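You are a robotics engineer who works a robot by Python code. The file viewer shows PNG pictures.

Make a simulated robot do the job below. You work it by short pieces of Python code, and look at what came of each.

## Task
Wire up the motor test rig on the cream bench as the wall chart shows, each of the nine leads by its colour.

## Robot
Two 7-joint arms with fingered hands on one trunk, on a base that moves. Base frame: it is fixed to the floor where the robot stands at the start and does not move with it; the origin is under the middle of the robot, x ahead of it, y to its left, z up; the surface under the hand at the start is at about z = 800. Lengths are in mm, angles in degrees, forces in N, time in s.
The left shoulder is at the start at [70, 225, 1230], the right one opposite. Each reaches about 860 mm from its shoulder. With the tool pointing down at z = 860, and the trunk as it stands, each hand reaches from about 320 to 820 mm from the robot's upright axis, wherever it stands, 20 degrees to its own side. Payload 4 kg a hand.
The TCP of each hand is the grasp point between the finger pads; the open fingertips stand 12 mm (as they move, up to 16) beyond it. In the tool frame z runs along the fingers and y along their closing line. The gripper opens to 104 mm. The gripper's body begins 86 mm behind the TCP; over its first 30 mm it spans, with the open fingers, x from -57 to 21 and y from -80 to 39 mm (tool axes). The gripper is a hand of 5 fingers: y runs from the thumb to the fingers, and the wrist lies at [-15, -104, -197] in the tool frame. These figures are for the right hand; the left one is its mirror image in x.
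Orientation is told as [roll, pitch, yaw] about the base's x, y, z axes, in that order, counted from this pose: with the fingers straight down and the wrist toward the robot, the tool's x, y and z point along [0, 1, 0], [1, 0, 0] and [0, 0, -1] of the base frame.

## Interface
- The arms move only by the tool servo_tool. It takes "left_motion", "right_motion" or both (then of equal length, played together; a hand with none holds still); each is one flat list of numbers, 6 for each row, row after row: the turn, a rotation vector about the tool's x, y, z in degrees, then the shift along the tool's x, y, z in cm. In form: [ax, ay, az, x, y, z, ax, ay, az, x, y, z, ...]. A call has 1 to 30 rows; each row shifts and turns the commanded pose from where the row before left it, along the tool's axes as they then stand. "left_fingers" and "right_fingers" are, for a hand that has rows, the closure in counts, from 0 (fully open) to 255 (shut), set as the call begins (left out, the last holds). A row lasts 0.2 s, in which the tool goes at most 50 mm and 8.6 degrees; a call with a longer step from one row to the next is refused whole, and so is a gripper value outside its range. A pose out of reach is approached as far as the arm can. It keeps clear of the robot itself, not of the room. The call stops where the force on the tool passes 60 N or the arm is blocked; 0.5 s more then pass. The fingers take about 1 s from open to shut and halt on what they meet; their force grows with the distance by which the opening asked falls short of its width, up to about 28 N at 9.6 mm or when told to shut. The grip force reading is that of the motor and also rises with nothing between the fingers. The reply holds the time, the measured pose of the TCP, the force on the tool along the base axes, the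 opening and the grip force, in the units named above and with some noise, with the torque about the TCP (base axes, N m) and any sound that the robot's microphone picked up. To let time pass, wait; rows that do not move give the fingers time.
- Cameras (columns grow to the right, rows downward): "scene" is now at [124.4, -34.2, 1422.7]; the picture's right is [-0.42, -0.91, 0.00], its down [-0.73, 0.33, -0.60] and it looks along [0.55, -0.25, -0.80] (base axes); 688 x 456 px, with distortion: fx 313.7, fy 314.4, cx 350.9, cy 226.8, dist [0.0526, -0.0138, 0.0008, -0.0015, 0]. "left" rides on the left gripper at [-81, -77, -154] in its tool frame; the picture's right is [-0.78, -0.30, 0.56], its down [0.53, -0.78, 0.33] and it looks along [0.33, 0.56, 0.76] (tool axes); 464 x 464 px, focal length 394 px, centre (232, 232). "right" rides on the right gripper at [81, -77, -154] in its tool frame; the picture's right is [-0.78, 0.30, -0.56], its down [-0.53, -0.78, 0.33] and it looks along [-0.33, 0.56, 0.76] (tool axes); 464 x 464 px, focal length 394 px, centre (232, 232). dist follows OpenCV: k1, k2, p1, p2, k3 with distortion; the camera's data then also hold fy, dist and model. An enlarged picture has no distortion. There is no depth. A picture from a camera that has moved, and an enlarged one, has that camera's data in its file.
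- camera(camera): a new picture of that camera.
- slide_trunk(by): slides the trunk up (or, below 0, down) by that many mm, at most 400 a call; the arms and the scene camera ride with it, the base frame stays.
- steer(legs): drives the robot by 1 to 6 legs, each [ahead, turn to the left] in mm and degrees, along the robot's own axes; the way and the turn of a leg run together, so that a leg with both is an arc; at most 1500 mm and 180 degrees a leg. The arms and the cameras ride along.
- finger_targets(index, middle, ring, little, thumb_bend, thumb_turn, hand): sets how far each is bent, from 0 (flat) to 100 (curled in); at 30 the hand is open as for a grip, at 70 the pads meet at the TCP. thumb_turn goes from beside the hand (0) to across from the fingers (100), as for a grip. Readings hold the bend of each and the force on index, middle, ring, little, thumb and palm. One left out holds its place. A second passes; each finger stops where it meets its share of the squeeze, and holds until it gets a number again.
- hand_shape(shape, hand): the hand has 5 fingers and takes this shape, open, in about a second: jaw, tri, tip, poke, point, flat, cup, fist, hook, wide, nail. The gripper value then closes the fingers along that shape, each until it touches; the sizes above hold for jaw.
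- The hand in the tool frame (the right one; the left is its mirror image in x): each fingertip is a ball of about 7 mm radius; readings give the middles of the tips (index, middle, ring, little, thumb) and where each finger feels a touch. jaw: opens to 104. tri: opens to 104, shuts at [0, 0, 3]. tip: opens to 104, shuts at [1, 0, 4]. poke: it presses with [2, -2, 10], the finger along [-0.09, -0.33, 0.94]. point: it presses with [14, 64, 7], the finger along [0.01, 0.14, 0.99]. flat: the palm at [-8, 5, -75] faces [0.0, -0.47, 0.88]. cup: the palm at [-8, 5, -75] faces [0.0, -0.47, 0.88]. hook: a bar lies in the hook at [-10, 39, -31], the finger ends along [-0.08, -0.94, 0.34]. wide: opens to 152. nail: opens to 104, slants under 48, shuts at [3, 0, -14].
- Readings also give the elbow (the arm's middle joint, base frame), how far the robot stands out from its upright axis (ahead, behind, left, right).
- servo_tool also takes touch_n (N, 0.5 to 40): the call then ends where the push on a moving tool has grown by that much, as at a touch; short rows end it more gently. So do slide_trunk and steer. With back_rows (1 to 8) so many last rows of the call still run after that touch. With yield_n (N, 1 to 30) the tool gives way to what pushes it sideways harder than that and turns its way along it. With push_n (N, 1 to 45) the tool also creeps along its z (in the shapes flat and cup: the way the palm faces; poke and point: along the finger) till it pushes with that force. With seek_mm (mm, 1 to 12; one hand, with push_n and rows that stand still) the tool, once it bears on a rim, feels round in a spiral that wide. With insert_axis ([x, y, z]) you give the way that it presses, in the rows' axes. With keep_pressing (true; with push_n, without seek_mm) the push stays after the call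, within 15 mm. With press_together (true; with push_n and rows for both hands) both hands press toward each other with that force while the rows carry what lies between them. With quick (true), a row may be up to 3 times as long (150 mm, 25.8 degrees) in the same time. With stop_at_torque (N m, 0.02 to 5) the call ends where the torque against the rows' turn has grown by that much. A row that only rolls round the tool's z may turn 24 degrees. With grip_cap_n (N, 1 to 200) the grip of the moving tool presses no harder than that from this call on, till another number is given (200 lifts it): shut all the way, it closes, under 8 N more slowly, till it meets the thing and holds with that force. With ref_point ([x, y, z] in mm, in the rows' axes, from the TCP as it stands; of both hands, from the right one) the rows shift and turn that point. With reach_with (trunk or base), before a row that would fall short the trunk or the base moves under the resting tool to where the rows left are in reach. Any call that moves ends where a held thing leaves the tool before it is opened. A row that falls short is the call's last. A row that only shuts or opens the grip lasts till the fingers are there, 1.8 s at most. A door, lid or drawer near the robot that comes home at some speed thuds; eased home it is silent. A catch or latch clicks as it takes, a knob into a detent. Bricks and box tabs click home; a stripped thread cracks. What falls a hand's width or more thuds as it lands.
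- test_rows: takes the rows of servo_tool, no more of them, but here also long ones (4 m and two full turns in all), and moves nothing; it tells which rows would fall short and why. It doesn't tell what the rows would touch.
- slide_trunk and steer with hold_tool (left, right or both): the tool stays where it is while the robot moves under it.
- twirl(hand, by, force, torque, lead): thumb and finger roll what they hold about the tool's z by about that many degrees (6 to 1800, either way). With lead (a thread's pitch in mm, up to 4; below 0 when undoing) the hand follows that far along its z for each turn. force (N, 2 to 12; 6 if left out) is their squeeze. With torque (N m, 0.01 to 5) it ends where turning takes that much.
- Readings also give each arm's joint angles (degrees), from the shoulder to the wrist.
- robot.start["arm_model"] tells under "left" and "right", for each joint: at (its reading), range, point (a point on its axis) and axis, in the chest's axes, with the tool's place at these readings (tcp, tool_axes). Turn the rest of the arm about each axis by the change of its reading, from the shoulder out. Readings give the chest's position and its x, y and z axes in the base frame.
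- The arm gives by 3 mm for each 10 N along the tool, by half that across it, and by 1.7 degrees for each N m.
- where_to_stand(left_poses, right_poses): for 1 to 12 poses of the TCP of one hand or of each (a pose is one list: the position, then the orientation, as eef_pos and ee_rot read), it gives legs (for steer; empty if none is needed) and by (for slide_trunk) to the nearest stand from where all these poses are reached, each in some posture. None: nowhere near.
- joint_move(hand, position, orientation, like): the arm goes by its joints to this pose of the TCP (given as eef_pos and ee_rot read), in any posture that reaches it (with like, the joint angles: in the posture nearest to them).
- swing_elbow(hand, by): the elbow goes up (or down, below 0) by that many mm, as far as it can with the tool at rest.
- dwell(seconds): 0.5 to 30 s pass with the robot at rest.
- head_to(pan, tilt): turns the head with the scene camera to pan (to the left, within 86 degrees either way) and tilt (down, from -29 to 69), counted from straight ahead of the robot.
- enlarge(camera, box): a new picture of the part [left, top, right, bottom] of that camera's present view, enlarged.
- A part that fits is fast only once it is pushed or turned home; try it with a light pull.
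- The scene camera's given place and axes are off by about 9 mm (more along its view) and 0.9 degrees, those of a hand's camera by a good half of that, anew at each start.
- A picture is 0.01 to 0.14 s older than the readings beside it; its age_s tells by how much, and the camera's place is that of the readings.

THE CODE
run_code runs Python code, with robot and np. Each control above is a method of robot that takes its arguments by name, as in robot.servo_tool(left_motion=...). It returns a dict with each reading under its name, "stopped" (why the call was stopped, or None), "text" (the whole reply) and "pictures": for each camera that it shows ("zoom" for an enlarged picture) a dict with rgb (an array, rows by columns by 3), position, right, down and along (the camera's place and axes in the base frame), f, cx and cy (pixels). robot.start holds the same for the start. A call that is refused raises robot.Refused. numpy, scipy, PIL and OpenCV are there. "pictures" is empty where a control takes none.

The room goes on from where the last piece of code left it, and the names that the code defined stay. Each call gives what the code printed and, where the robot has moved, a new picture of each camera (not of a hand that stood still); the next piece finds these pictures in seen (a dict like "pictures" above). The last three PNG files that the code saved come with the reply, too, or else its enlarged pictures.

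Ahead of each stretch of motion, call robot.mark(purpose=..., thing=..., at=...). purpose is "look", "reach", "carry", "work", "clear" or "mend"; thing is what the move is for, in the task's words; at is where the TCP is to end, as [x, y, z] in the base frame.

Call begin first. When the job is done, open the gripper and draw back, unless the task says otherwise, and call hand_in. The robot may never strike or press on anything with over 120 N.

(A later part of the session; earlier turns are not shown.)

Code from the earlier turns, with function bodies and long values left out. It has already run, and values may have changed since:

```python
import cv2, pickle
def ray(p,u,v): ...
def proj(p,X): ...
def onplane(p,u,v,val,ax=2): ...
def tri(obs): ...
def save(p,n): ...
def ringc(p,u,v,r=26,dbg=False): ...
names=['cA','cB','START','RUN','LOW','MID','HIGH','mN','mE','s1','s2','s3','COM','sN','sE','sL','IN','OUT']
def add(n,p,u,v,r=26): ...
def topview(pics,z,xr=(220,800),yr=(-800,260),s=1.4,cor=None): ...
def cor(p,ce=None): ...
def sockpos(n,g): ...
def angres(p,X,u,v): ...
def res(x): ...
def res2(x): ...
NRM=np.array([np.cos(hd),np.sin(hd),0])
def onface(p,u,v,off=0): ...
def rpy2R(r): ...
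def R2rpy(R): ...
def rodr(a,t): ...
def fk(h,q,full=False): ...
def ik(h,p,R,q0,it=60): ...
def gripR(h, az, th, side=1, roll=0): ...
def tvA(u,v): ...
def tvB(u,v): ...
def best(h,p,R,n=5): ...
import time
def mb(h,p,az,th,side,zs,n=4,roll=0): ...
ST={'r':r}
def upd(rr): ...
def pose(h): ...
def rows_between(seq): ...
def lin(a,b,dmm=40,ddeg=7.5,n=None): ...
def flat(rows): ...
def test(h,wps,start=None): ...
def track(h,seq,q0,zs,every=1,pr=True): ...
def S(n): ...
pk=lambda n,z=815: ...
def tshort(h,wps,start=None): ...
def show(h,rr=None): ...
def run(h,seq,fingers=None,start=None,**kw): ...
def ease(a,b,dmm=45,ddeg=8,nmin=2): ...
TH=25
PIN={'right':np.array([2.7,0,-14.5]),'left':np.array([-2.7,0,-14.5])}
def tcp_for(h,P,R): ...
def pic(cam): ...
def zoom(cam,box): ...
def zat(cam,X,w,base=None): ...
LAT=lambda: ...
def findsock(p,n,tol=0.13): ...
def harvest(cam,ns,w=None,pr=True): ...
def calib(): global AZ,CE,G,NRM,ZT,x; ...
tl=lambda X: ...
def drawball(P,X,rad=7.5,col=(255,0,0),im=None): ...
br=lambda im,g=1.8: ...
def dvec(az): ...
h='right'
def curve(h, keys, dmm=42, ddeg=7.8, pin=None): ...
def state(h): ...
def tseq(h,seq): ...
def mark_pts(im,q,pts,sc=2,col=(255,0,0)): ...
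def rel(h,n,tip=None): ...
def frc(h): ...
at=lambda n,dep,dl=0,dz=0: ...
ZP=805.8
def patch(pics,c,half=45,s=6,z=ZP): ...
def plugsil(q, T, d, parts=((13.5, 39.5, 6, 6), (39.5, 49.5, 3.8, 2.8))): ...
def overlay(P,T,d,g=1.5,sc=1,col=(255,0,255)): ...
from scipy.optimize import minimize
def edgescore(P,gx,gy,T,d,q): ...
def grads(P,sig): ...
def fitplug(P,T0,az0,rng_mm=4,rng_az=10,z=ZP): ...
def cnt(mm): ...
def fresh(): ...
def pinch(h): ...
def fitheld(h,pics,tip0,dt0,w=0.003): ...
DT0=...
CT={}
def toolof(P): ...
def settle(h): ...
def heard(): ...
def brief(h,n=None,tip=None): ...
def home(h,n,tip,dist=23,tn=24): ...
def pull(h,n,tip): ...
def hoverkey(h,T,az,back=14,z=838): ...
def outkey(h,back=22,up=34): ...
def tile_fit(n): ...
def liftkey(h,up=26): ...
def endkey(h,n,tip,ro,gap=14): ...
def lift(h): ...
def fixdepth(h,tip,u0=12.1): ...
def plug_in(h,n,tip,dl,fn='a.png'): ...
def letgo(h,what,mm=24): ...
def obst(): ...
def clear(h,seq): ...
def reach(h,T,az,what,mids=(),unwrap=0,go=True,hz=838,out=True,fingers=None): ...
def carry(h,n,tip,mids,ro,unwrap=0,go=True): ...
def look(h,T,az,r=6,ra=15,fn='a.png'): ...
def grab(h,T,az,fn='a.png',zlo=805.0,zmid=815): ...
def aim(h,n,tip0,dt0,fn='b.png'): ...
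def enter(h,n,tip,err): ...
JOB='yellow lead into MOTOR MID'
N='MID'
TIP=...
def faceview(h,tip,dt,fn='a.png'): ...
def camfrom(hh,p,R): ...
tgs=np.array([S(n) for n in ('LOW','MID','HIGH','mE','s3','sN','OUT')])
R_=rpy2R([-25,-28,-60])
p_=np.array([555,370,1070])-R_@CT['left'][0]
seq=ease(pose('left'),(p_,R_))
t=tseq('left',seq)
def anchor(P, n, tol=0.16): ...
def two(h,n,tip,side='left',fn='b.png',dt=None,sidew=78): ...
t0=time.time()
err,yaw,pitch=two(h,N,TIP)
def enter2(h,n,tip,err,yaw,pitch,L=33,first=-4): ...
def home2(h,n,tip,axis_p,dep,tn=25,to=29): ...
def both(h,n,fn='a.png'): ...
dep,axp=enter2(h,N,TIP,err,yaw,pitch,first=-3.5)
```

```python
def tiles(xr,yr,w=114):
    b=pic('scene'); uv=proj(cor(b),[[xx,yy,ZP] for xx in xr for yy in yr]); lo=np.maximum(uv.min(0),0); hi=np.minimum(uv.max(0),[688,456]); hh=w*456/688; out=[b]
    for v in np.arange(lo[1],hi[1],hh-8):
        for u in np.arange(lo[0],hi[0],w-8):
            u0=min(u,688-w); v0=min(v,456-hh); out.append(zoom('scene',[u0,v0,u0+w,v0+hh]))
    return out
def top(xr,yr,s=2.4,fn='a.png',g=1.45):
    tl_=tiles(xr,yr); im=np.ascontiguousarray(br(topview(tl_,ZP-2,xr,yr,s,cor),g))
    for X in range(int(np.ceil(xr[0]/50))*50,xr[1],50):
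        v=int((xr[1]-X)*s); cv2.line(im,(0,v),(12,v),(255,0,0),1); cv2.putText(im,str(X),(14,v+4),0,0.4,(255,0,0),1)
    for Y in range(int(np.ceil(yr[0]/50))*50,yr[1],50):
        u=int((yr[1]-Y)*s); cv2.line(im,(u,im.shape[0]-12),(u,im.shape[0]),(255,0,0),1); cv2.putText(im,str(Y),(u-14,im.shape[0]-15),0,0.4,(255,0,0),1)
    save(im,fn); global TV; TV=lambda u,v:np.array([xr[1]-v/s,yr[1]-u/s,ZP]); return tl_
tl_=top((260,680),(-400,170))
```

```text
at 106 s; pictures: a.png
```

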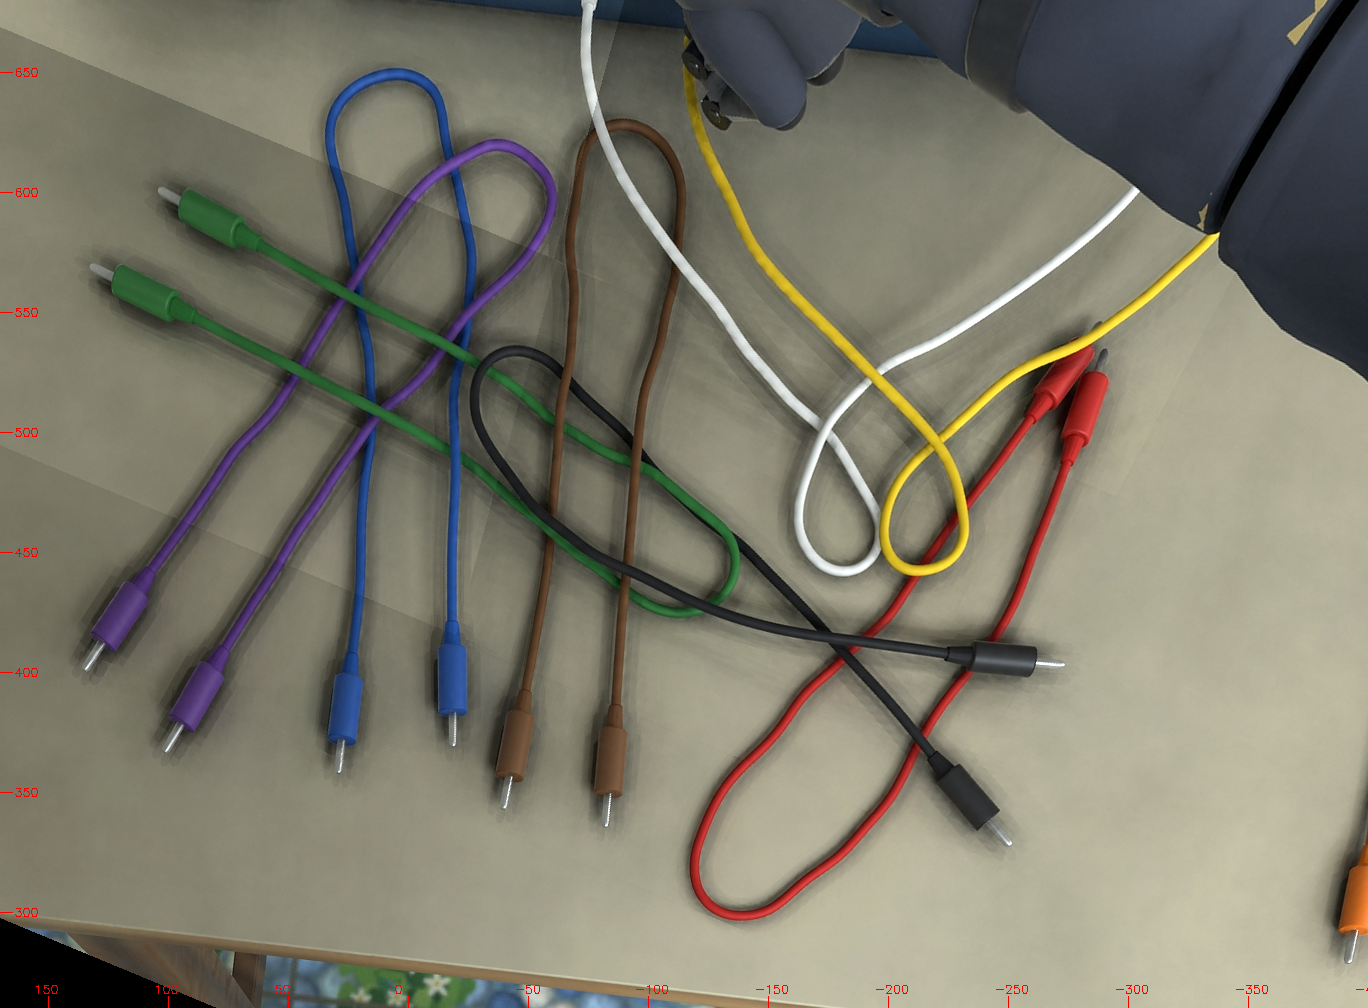

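```python
def meas(a,b,r=4,ra=10):
    Ta,Tb=TV(*a),TV(*b); az=np.degrees(np.arctan2(*(Ta-Tb)[1::-1])); B=zat('scene',Ta-25*dvec(az),70); T,az=fitplug(B,Ta,az,r,ra); print(T,round(az,1)); return T,az,overlay(B,T,dvec(az),1.4)
K1=meas((1064,664),(946,653)); K2=meas((1010,844),(932,756)); save(np.hstack([K1[2],K2[2]]),'a.png')
for mids in ([(np.array([520,-190,900]),-45,TH,15)],[(np.array([520,-190,900]),-45,TH,25)],[(np.array([500,-220,900]),-60,TH,30)]):
    reach(h,K1[0],K1[1],'',mids,go=False)
reach(h,K2[0],K2[1],'',[(np.array([500,-220,900]),-60,TH,20)],go=False)
print(ST['r']['right_joint angles'],ST['r']['right_elbow'])
```

```text
[ 402.13 -272.57  805.8 ] -95.5
[ 327.45 -249.93  805.8 ] -138.8
test ok 16 {}
test ok 16 {}
test ok 17 {}
test ok 21 {}
[62.0, 17.1, -78.3, 68.4, -140.6, 84.4, -17.6] [353.9, -302.7, 1086.8]
at 106 s; pictures: scene, a.png
```

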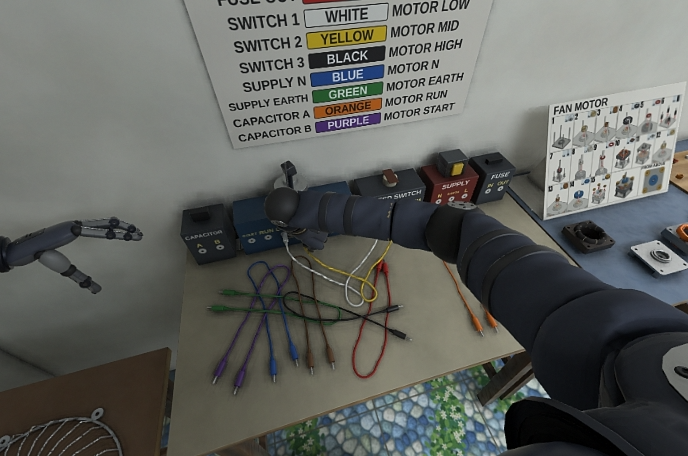

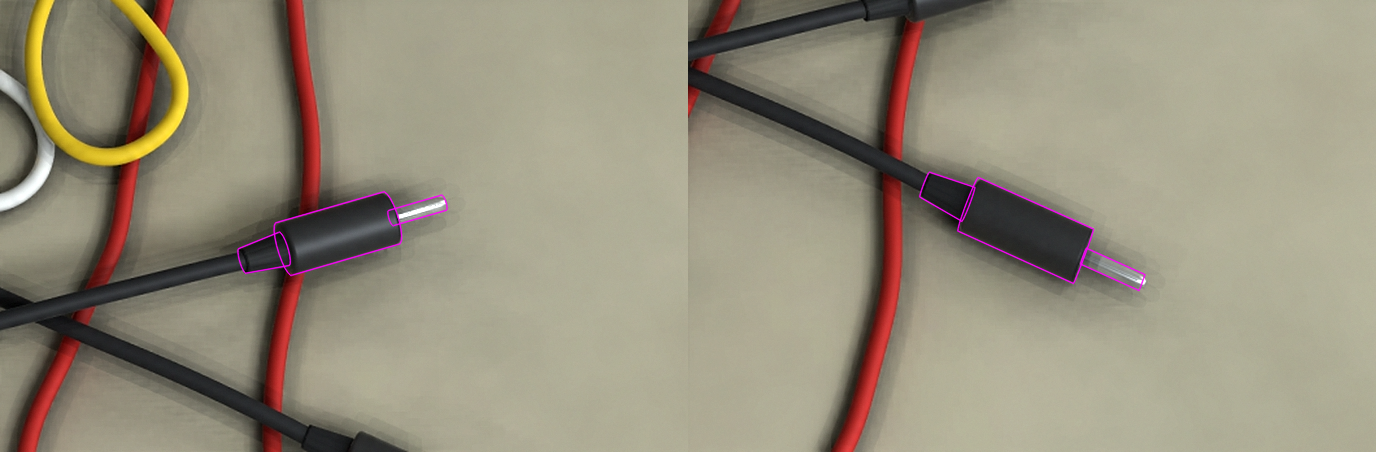

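```python
T,az=K1[0]+[-2,0,0],K1[1]
letgo(h,'yellow lead in MOTOR MID')
if reach(h,T,az,'black lead, first plug',[(np.array([520,-190,900]),-45,TH,22)],hz=842):
    show(h); p,R=pose(h)
    A=zat(h,T-25*dvec(az),190); Bs=zat('scene',T-25*dvec(az),70); C=zat('left',T-25*dvec(az),78)
    T1_,az1=fitplug(A,T,az,6,10,z=808); print(T1_,az1)
    save(np.hstack([overlay(A,T1_,dvec(az1),1.4),overlay(C,T1_,dvec(az1),1.4)]),'a.png')
```

```text
test ok 16 {}
t 111.2 stop  F [ 0.09  0.11 -0.5 ] grip 0.1 gap 24.6 ff [0.1, 0.1, 0.1, 0.1, 0.0, 0.0] [] rel 
t 111.2 stop: None | {'eef_pos': [404.0, -227.2, 828.7], 'ee_rot': [25.0, 0.0, 174.6], 'ft_force': [0.1, 0.1, -0.5], 'ft_torque': [0.01, -0.03, -0.02], 'finger_gap': 24.6, 'grip_force': 0.1, 'bend': [71.0, 93.0, 95.0, 96.0, 50.0, 100.0], 'finger forces': [0.1, 0.1, 0.1, 0.1, 0.0, 0.0], 'fingertips': [[1.6, 18.5, -13.9], [-7.8, -3.8, -47.8], [-25.3, -7.0, -55.0], [-35.4, -9.9, -61.7], [2.7, -19.9, -14.6]], 'joint angles': [71.1, 29.1, -103.4, 81.7, -81.2, 103.2, 69.2], 'elbow': [350.0, -367.1, 1131.6]}
  >> right joints allow a turn about the tool's z of: [100.0, -250.0]
[ 401.86 -272.    808.  ] -94.06805379148167
at 111 s; pictures: scene, right, a.png
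```

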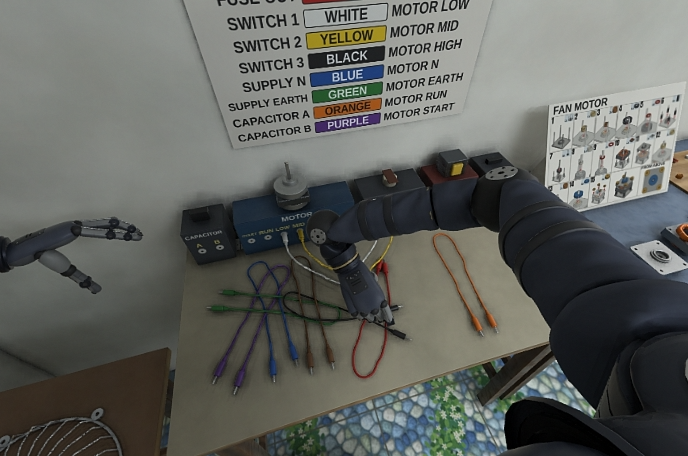

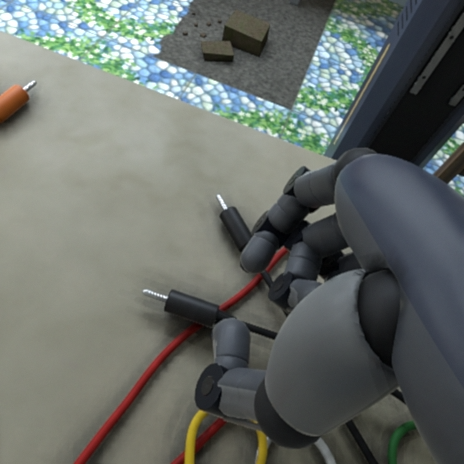

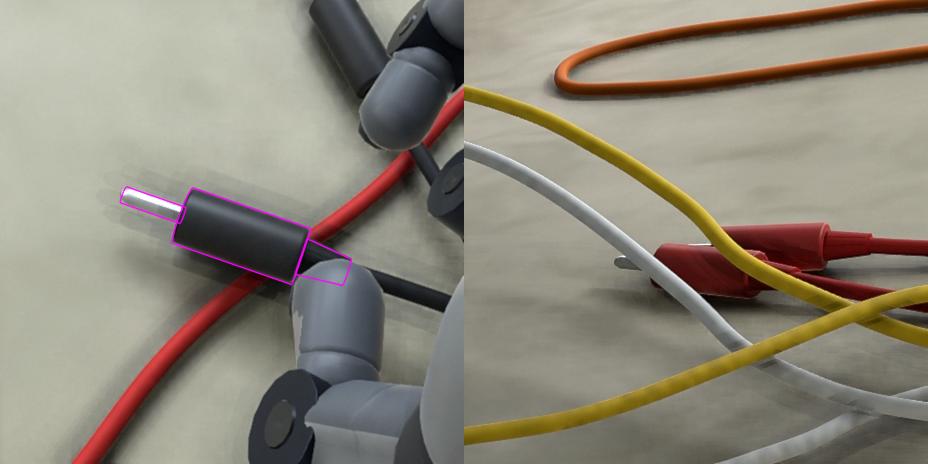

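```python
T,az=T1_,az1
TIP,DT=grab(h,T,az,zmid=818)
JOB='black lead into MOTOR HIGH'; N='HIGH'
if ST['r'][h+'_finger_gap']>4.5:
    robot.mark(purpose='carry',thing=JOB,at=(S(N)-NRM*10-[0,0,12]).round(1).tolist()); lift(h); show(h)
    p,R=pose(h); save(br(zat(h,p+R@PIN[h],190)['rgb'],1.5),'b.png')
```

```text
t 114.1 stop stopped in row 6 (right hand): the force on the tool changed F [-0.12  0.19  1.6 ] grip 0.0 gap 24.6 ff [0.1, 0.0, 0.1, 0.0, 0.1, 0.0] [] rel 
pinch at [ 403.79 -241.04  809.24] want [ 404.2  -239.09  808.  ]
t 115.9 stop  F [0.87 0.3  1.  ] grip 5.1 gap 5.8 ff [6.0, 0.0, 0.1, 0.0, 6.0, 0.1] [] rel 
tip in hand [29.81 -1.63  1.05] [ 0.9  -0.01  0.43] u 11.7
t 117.4 stop  F [-0.08 -1.02  0.2 ] grip 13.5 gap 4.2 ff [24.4, 0.0, 0.0, 0.0, 24.8, 0.1] [] rel 
t 117.4 stop: None | {'eef_pos': [403.3, -244.2, 810.5], 'ee_rot': [25.1, 0.1, 175.9], 'ft_force': [-0.2, -1.0, 0.2], 'ft_torque': [-0.02, 0.01, 0.01], 'finger_gap': 4.2, 'grip_force': 13.5, 'bend': [75.0, 100.0, 100.0, 100.0, 50.0, 100.0], 'finger forces': [24.4, 0.0, 0.0, 0.0, 24.8, 0.1], 'fingertips': [[3.7, 7.9, -14.1], [-7.6, -1.3, -57.9], [-24.5, -4.2, -64.6], [-37.8, -4.3, -70.3], [2.6, -10.4, -17.2]], 'touch': [[3.7, 4.7, -15.5], None, None, None, [2.9, -7.4, -17.3]], 'joint angles': [69.6, 30.0, -104.5, 80.5, -83.6, 101.8, 66.0], 'elbow': [346.9, -369.0, 1125.8]}
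  >> right joints allow a turn about the tool's z of: [110.0, -250.0]
at 117 s; pictures: scene, right, a.png, b.png
```

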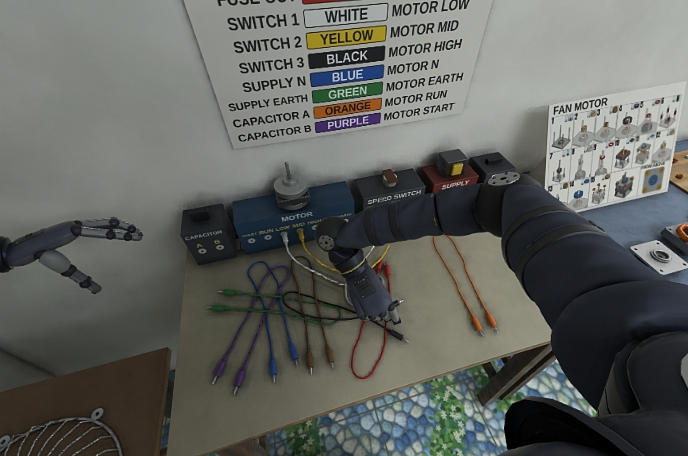

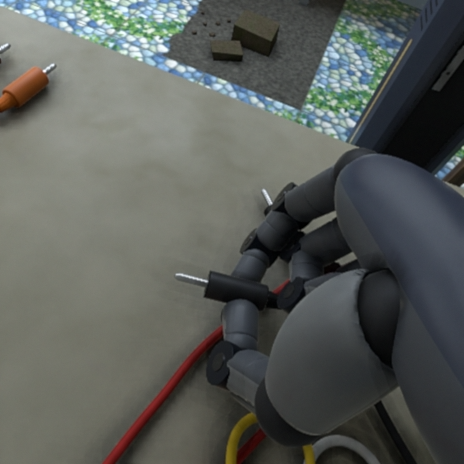

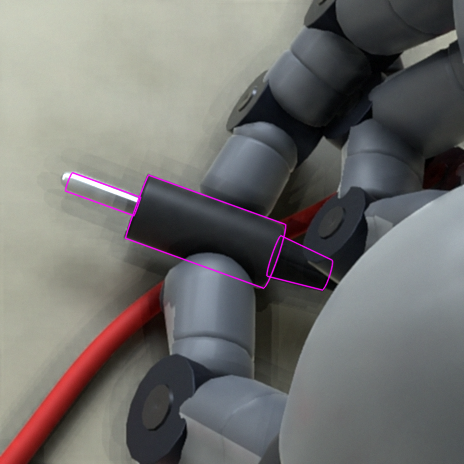

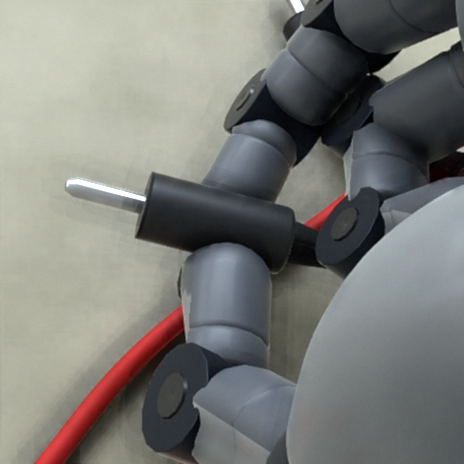

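```python
if carry(h,N,TIP,[(np.array([470,-222,868]),-65,TH,12),(np.array([570,-170,868]),-22,TH,24)],25):
    err,yaw,pitch=two(h,N,TIP)
```

```text
test ok 14 {'camera': 20} home {'camera': 10, 'knuckle': 11, 'thumb': 11}
t 120.7 stop  F [ 0.44 -0.35 -0.9 ] grip 12.3 gap 3.3 ff [21.2, 0.1, 0.0, 0.1, 22.1, 0.1] [] rel [-15.28  -0.07  -1.01]
tip err [-16.29   0.11   6.77] yaw 7.7 pitch 9.9 shift [-0.3  -3.81  2.47]
at 121 s; pictures: scene, right, b.png
```

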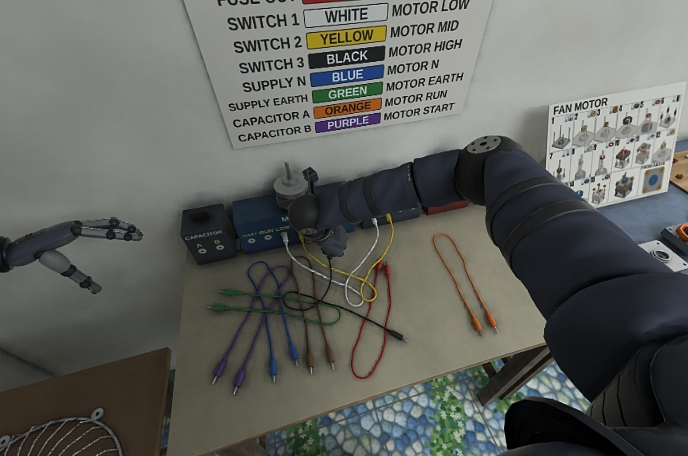

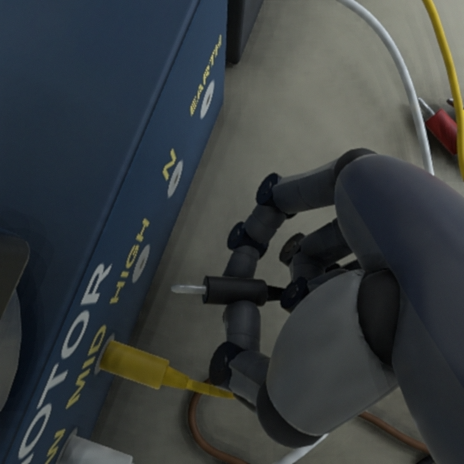

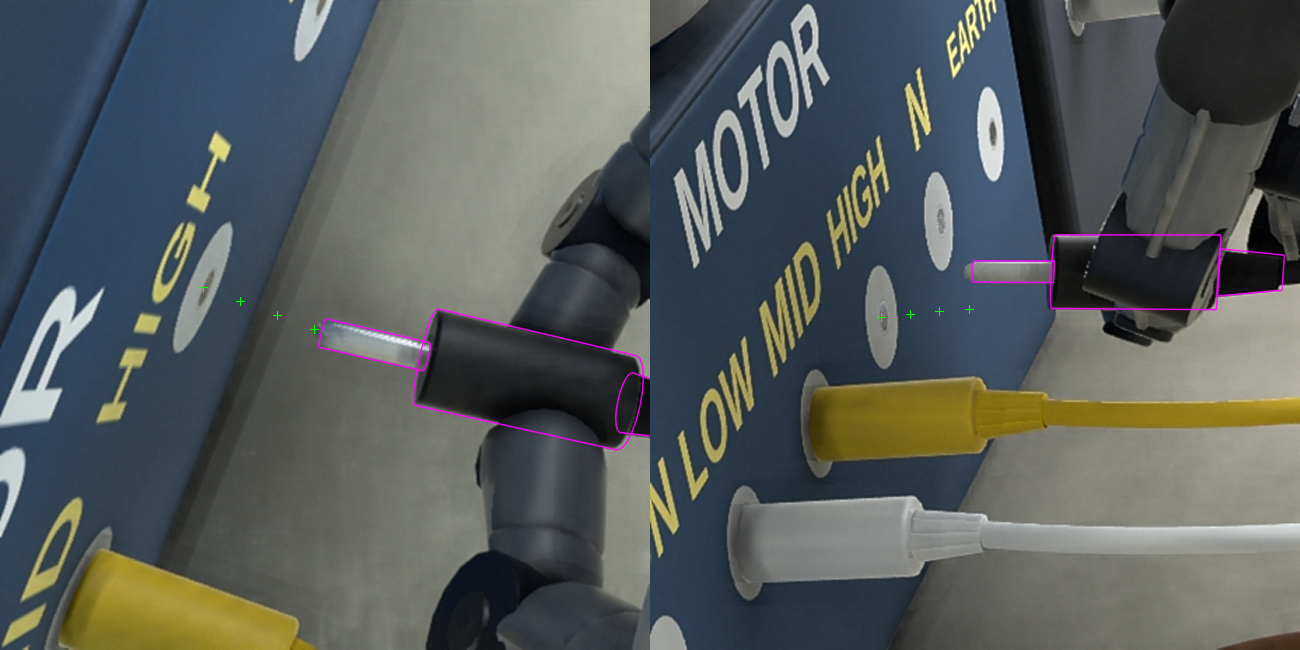

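```python
upd(robot.dwell(seconds=0.5)); show(h)
p,R=pose(h)
ims=[zat(h,p+R@PIN[h],190)['rgb'],zat('left',p+R@PIN[h],78)['rgb']]; save(cv2.resize(br(np.hstack(ims),1.6),None,fx=1.4,fy=1.4,interpolation=cv2.INTER_CUBIC),'a.png')
```

```text
t 121.8 stop: None | {'eef_pos': [624.7, -147.7, 836.1], 'ee_rot': [24.6, 25.0, -96.7], 'ft_force': [0.2, -0.5, -0.3], 'mean force': [-0.01, -0.2, -0.1], 'ft_torque': [-0.02, 0.03, 0.03], 'finger_gap': 3.1, 'grip_force': 12.4, 'bend': [75.0, 100.0, 100.0, 100.0, 100.0, 100.0], 'finger forces': [12.5, 0.1, 0.0, 0.0, 12.6, 0.1], 'fingertips': [[7.7, 7.6, -12.0], [-7.9, -1.9, -60.2], [-25.4, -4.6, -66.2], [-36.7, -5.5, -70.5], [1.7, -11.1, -16.7]], 'touch': [[6.5, 4.0, -15.7], None, None, None, [2.5, -6.0, -17.4]], 'joint angles': [80.7, 24.1, -111.8, 80.5, -120.0, 70.5, -1.2], 'elbow': [373.5, -340.6, 1172.4]}
at 122 s; pictures: scene, a.png
```

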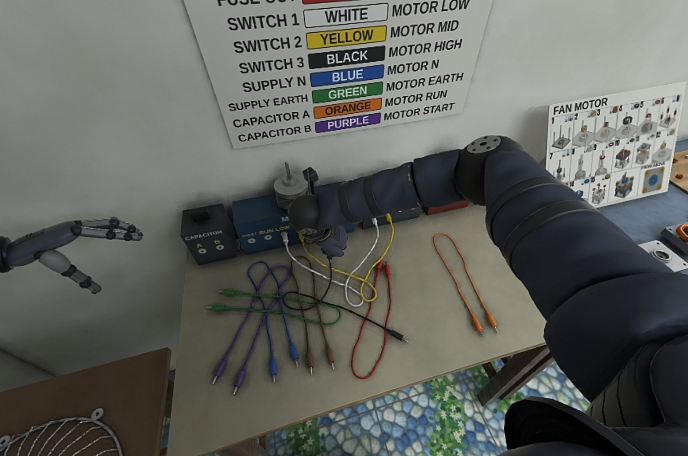

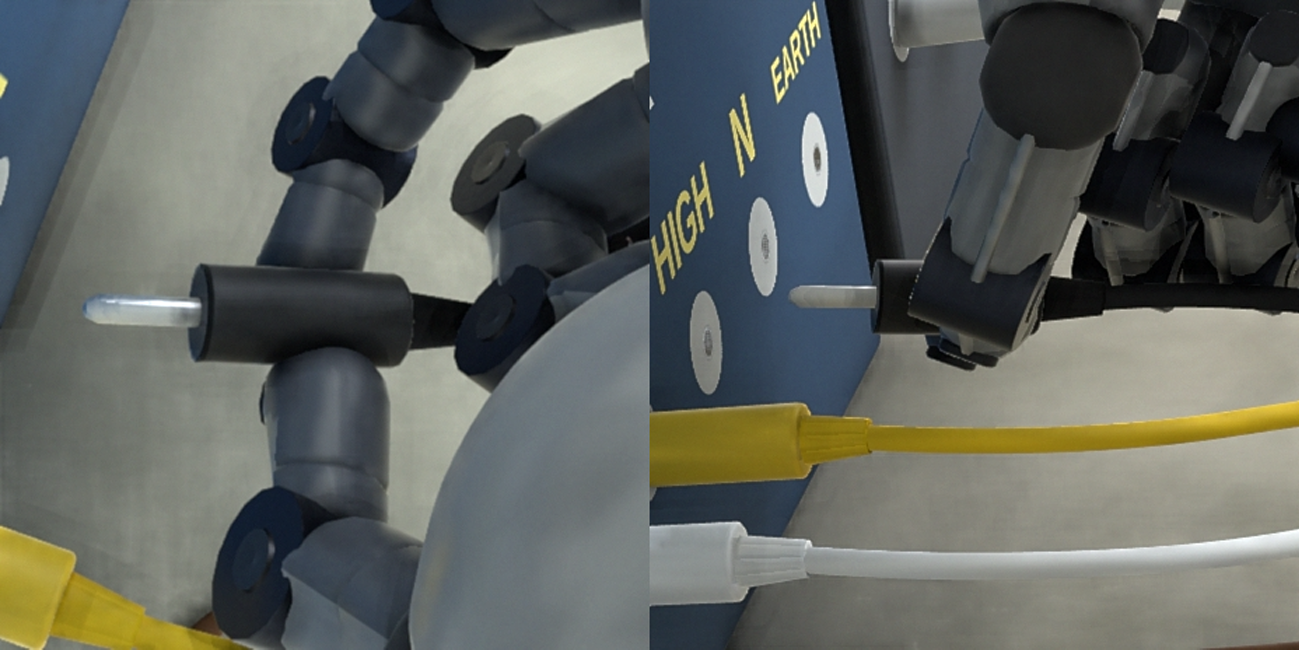

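```python
p,R=pose(h)
def dirof(yaw,pitch):
    d=NRM+np.tan(np.radians(yaw))*LAT()+np.tan(np.radians(pitch))*np.array([0,0,1.]); return d/np.linalg.norm(d)
c=p+R@np.array([4.5,-1,-17]); d=dirof(17,11); TIP=R.T@(c+31*d-p); DT=R.T@d
err,yaw,pitch=two(h,N,TIP,dt=DT)
```

```text
tip err [-17.28   5.     9.09] yaw 17.9 pitch 15.0 shift [-0.1  -0.95 -2.75]
at 122 s; pictures: b.png
```

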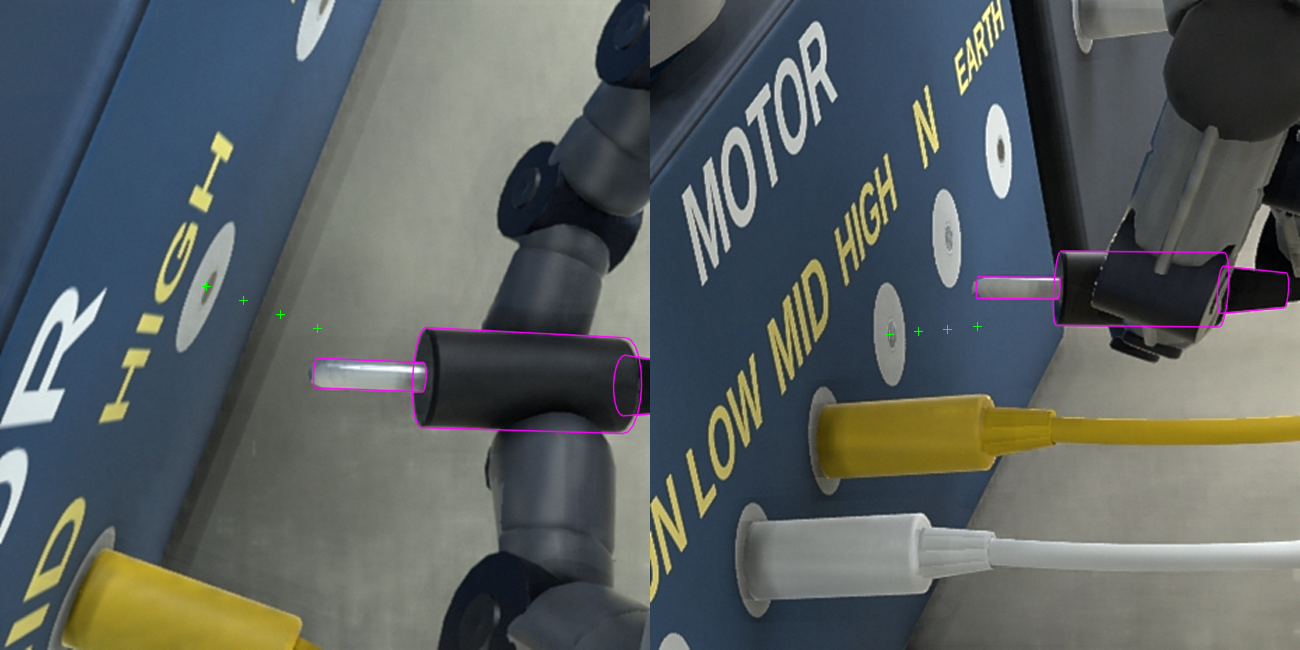

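```python
def retip(h,n,err,yaw,pitch):
    p,R=pose(h); X=S(n)+NRM*err[0]+LAT()*err[1]+[0,0,err[2]]; return R.T@(X-p),R.T@dirof(yaw,pitch)
TIP,DT=retip(h,N,err,yaw,pitch); p,R=pose(h); Rnom=R.copy()
up=R@np.array([np.sin(np.radians(TH)),0,-np.cos(np.radians(TH))])
R2=rodr(NRM,np.radians(5))@rodr(up,np.radians(-15))@R; d2=R2@DT; print(np.degrees([d2@LAT(),d2[2]]))
tg=(S(N)-NRM*8-R2@TIP,R2); print(clear(h,[tg]),clear(h,[(tg[0]+NRM*18,R2)]),tshort(h,[tg,(tg[0]+NRM*25,R2)]))
robot.mark(purpose='mend',thing='black plug turned in the pinch: line it up with MOTOR HIGH',at=tg[0].round(1).tolist())
run(h,lin((p,R),tg,8,5)); brief(h,N,TIP); print(ST['r'][h+'_fingertips'])
err,yaw,pitch=two(h,N,TIP,dt=DT)
```

```text
[3.33 8.38]
{'camera': 1, 'thumb': 24} {'flange': 18, 'camera': 1, 'thumb': 6} ok
t 122.9 stop  F [0.37 0.24 0.2 ] grip 12.8 gap 3.1 ff [12.3, 0.0, 0.0, 0.0, 12.4, 0.0] [] rel [-8.59  0.68  0.05]
[[7.7, 7.6, -12.0], [-7.9, -1.9, -60.2], [-25.4, -4.6, -66.2], [-36.7, -5.5, -70.5], [1.7, -11.1, -16.7]]
  no ring in right
tip err [-8.88  1.45  1.13] yaw 3.3 pitch 8.6 shift [-0.29  0.87  1.09]
at 123 s; pictures: scene, right, b.png
```

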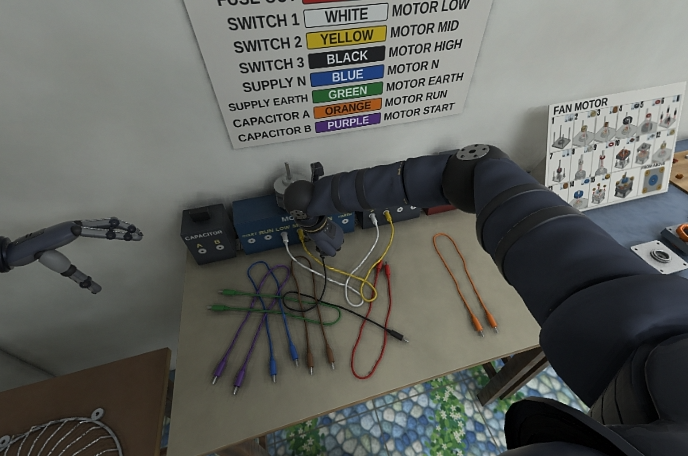

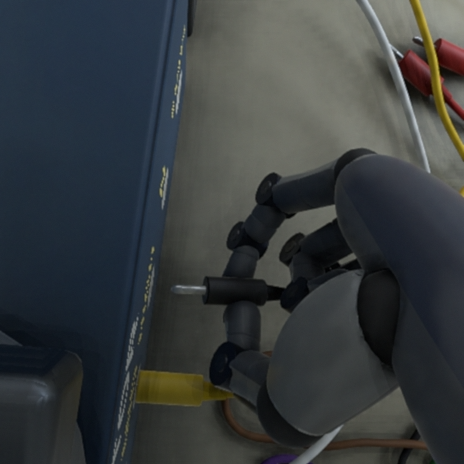

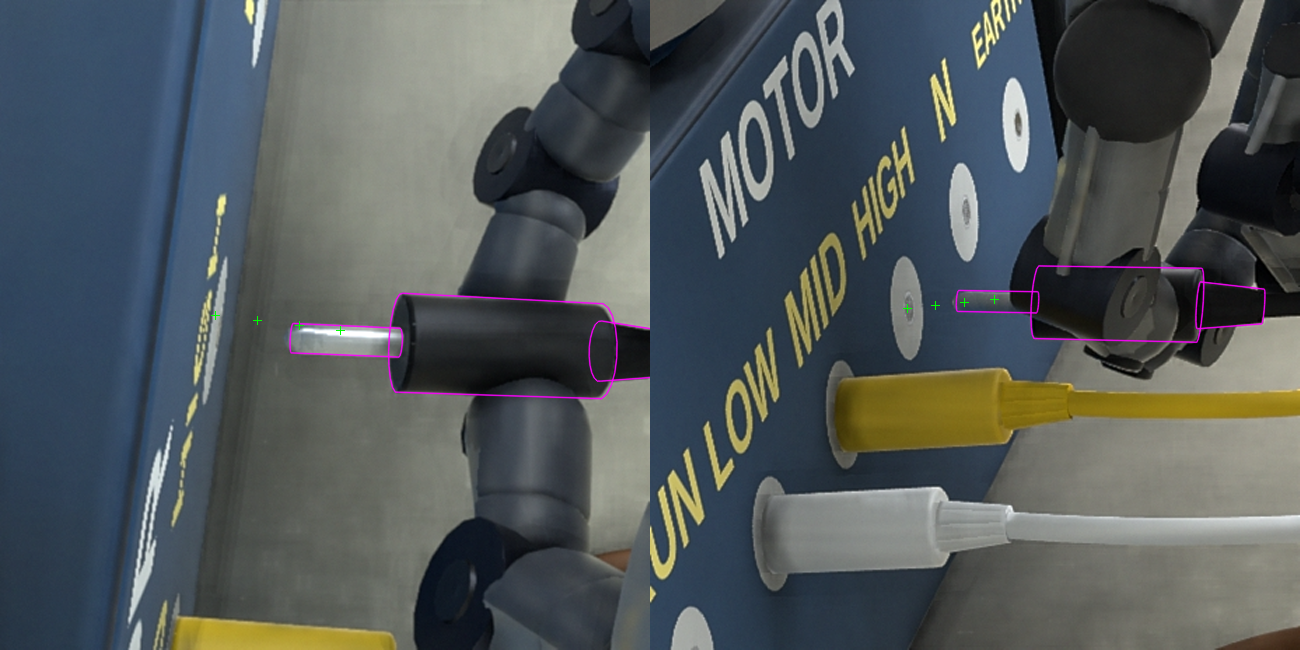

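```python
err=np.array([-8.9,0.0,0.5])
dep,axp=enter2(h,N,TIP,err,yaw,pitch,L=32)
print(ST['r'][h+'_fingertips']); both(h,N)
```

```text
t 125.5 stop stopped in row 10 (right hand): the force on the tool change F [-2.58  2.32 -4.3 ] grip 27.7 gap 0.0 ff [21.4, 7.0, 0.0, 0.0, 21.4, 0.0] [] rel [ 6.72  2.2  -2.1 ]
  depth 6.3
[[4.1, 4.7, -12.9], [-7.4, -1.2, -58.9], [-25.1, -3.6, -64.9], [-37.4, -4.7, -70.3], [-1.2, -8.5, -16.7]]
at 126 s; pictures: scene, right, a.png
```

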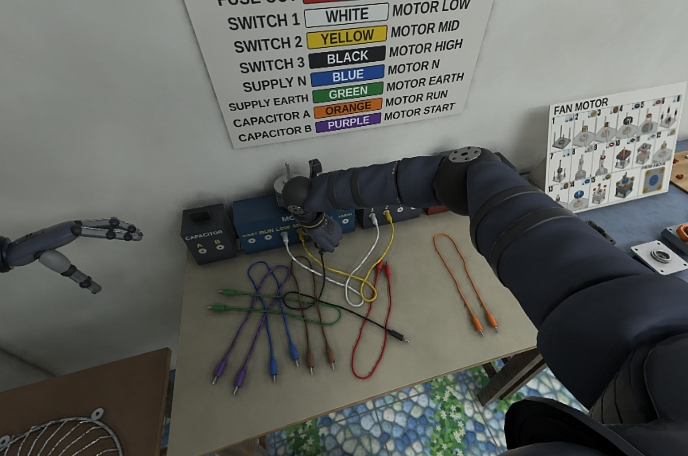

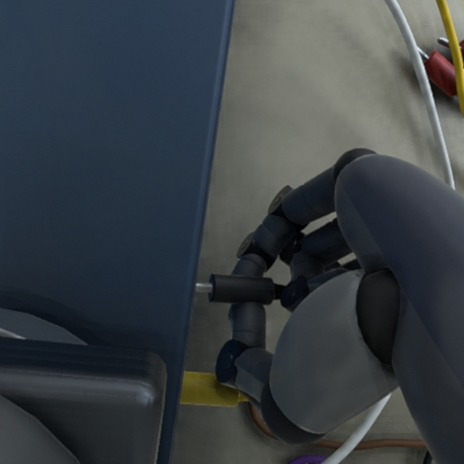

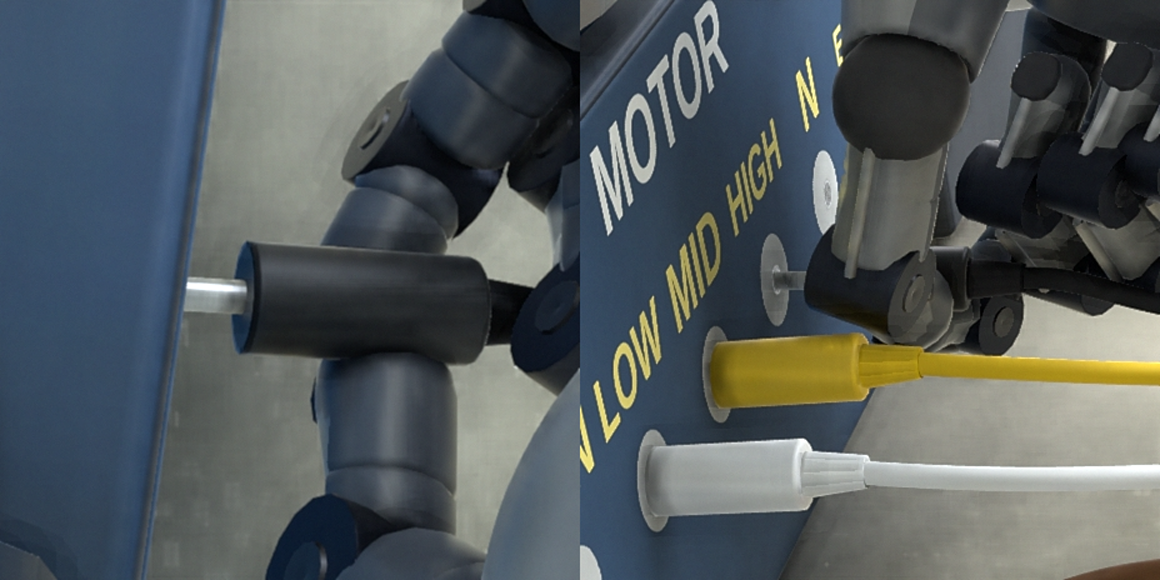

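```python
show(h)
tipg,dtg=retip(h,N,np.array([4,0,0]),2,5)
err,yaw,pitch=two(h,N,tipg,dt=dtg)
C=zat('left',S(N)-NRM*20,60); save(cv2.resize(br(C['rgb'],2.0),None,fx=2,fy=2,interpolation=cv2.INTER_CUBIC),'a.png')
```

```text
t 125.5 stop: stopped in row 10 (right hand): the force on the tool changed by as much as was asked; the commanded pose now lies on the row's line, as far along as the tool got | {'eef_pos': [647.2, -145.4, 828.3], 'ee_rot': [16.1, 28.8, -113.5], 'ft_force': [-2.3, 2.6, -4.3], 'ft_torque': [0.0, 0.11, 0.08], 'finger_gap': 0.0, 'grip_force': 27.7, 'bend': [76.0, 100.0, 100.0, 100.0, 100.0, 100.0], 'finger forces': [21.4, 7.0, 0.0, 0.0, 21.4, 0.0], 'fingertips': [[4.1, 4.7, -12.9], [-7.4, -1.2, -58.9], [-25.1, -3.6, -64.9], [-37.4, -4.7, -70.3], [-1.2, -8.5, -16.7]], 'touch': [[5.1, 2.9, -16.1], [-10.3, 7.4, -29.9], None, None, [2.1, -4.8, -19.6]], 'joint angles': [78.0, 19.6, -106.0, 66.2, -108.4, 72.6, -3.5], 'elbow': [378.2, -316.9, 1163.3]}
  >> right joints allow a turn about the tool's z of: [360.0, -80.0]
  >> stopped in row 10 (right hand): the force on the tool changed by as much as was asked; the commanded pose now lies on the row's line, as far along as the tool got
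  no ring in right
tip err [ 3.37  3.03 -5.78] yaw 4.0 pitch -1.3 shift [-0.69  2.   -2.47]
at 126 s; pictures: b.png, a.png
```

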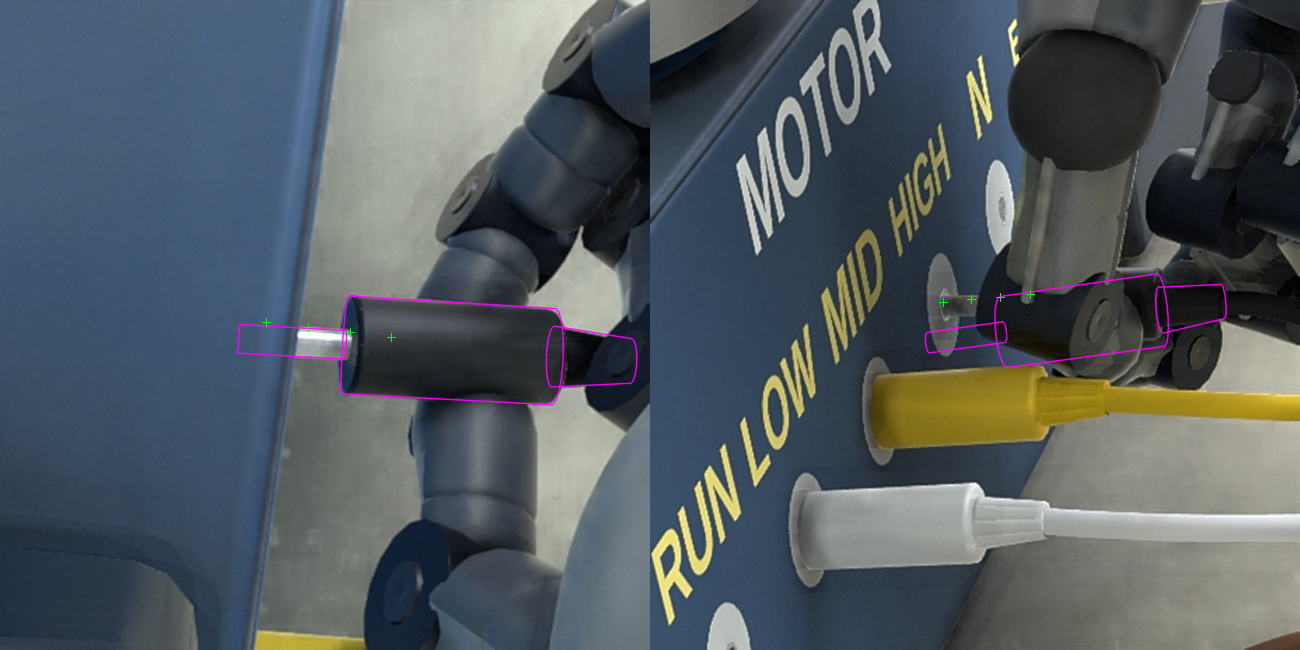

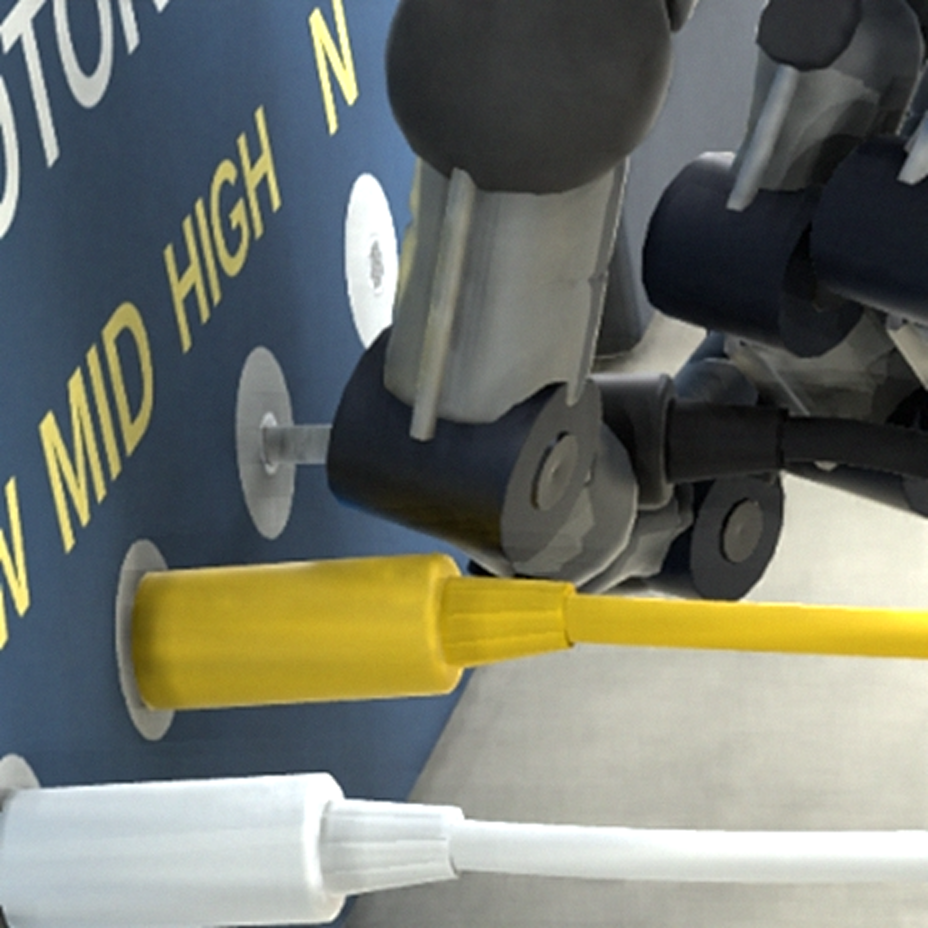

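```python
p,R=pose(h)
run(h,lin((p,R),(p+NRM*11,R),2),touch_n=9); brief(h,N,TIP); print(pose(h)[0]-p,ST['r'][h+'_fingertips'])
C=zat('left',S(N)-NRM*20,60); A=zat(h,S(N)-NRM*20,150); save(cv2.resize(br(np.hstack([A['rgb'],C['rgb']]),1.8),None,fx=1.5,fy=1.5,interpolation=cv2.INTER_CUBIC),'a.png')
```

```text
t 127.2 stop stopped in row 5 (right hand): the force on the tool changed F [-1.19  2.48 -2.8 ] grip 27.9 gap 0.1 ff [0.0, 7.8, 0.0, 0.0, 33.0, 0.0] [] rel [ 7.88  5.33 -6.32]
[ 1.3  2.8 -4. ] [[3.9, 1.6, -12.9], [-8.2, -1.8, -59.5], [-24.8, -2.8, -64.4], [-37.4, -4.7, -70.3], [0.6, -5.9, -15.4]]
at 127 s; pictures: scene, right, a.png
```

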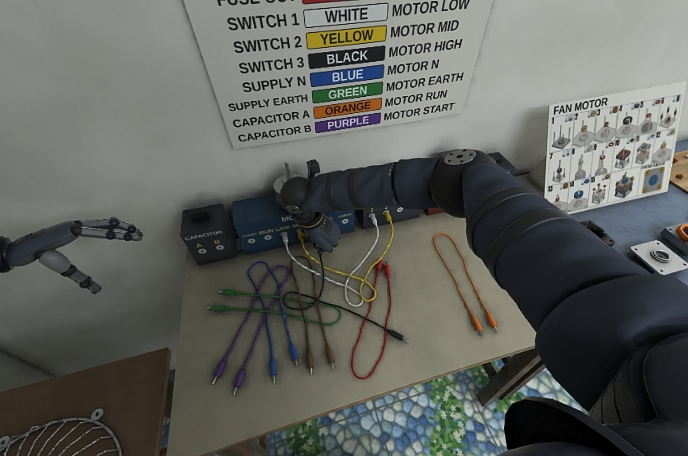

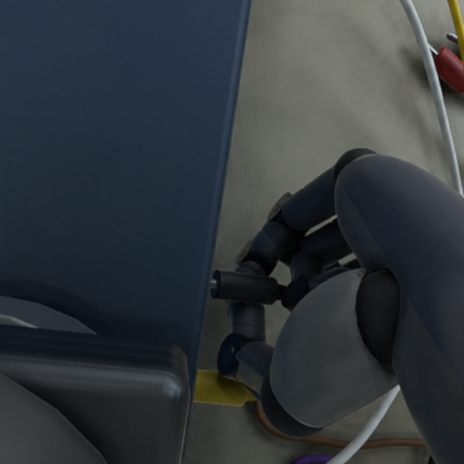

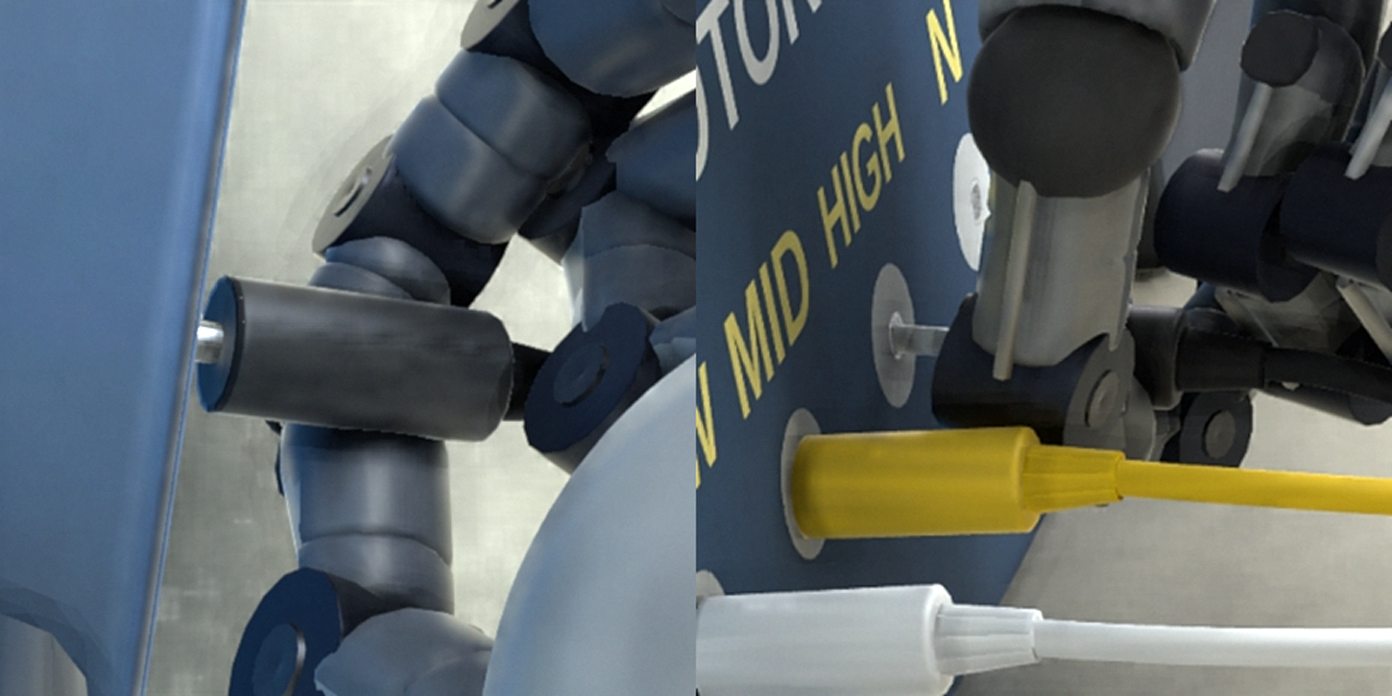

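```python
p,R=pose(h); a=(p+[0,0,5.0]-LAT()*3+NRM*1,R); b=(a[0]+NRM*9+[0,0,0.5],R)
run(h,lin((p,R),a,3)+lin(a,b,2.3),touch_n=20); brief(h,N,TIP); print(pose(h)[0]-p,ST['r'][h+'_fingertips'])
C=zat('left',S(N)-NRM*20,60); A=zat(h,S(N)-NRM*20,150); save(cv2.resize(br(np.hstack([A['rgb'],C['rgb']]),1.8),None,fx=1.5,fy=1.5,interpolation=cv2.INTER_CUBIC),'a.png')
```

```text
t 128.7 stop  F [-14.     6.24  -6.5 ] grip 28.1 gap 0.1 ff [36.9, 11.4, 0.0, 0.1, 38.6, 0.0] [] rel [10.39  6.62 -3.79]
[2.5 0.9 2.7] [[3.9, 1.6, -12.9], [-8.2, -1.8, -59.5], [-24.8, -2.8, -64.4], [-37.4, -4.7, -70.3], [-0.5, -7.0, -14.6]]
at 129 s; pictures: scene, a.png
```

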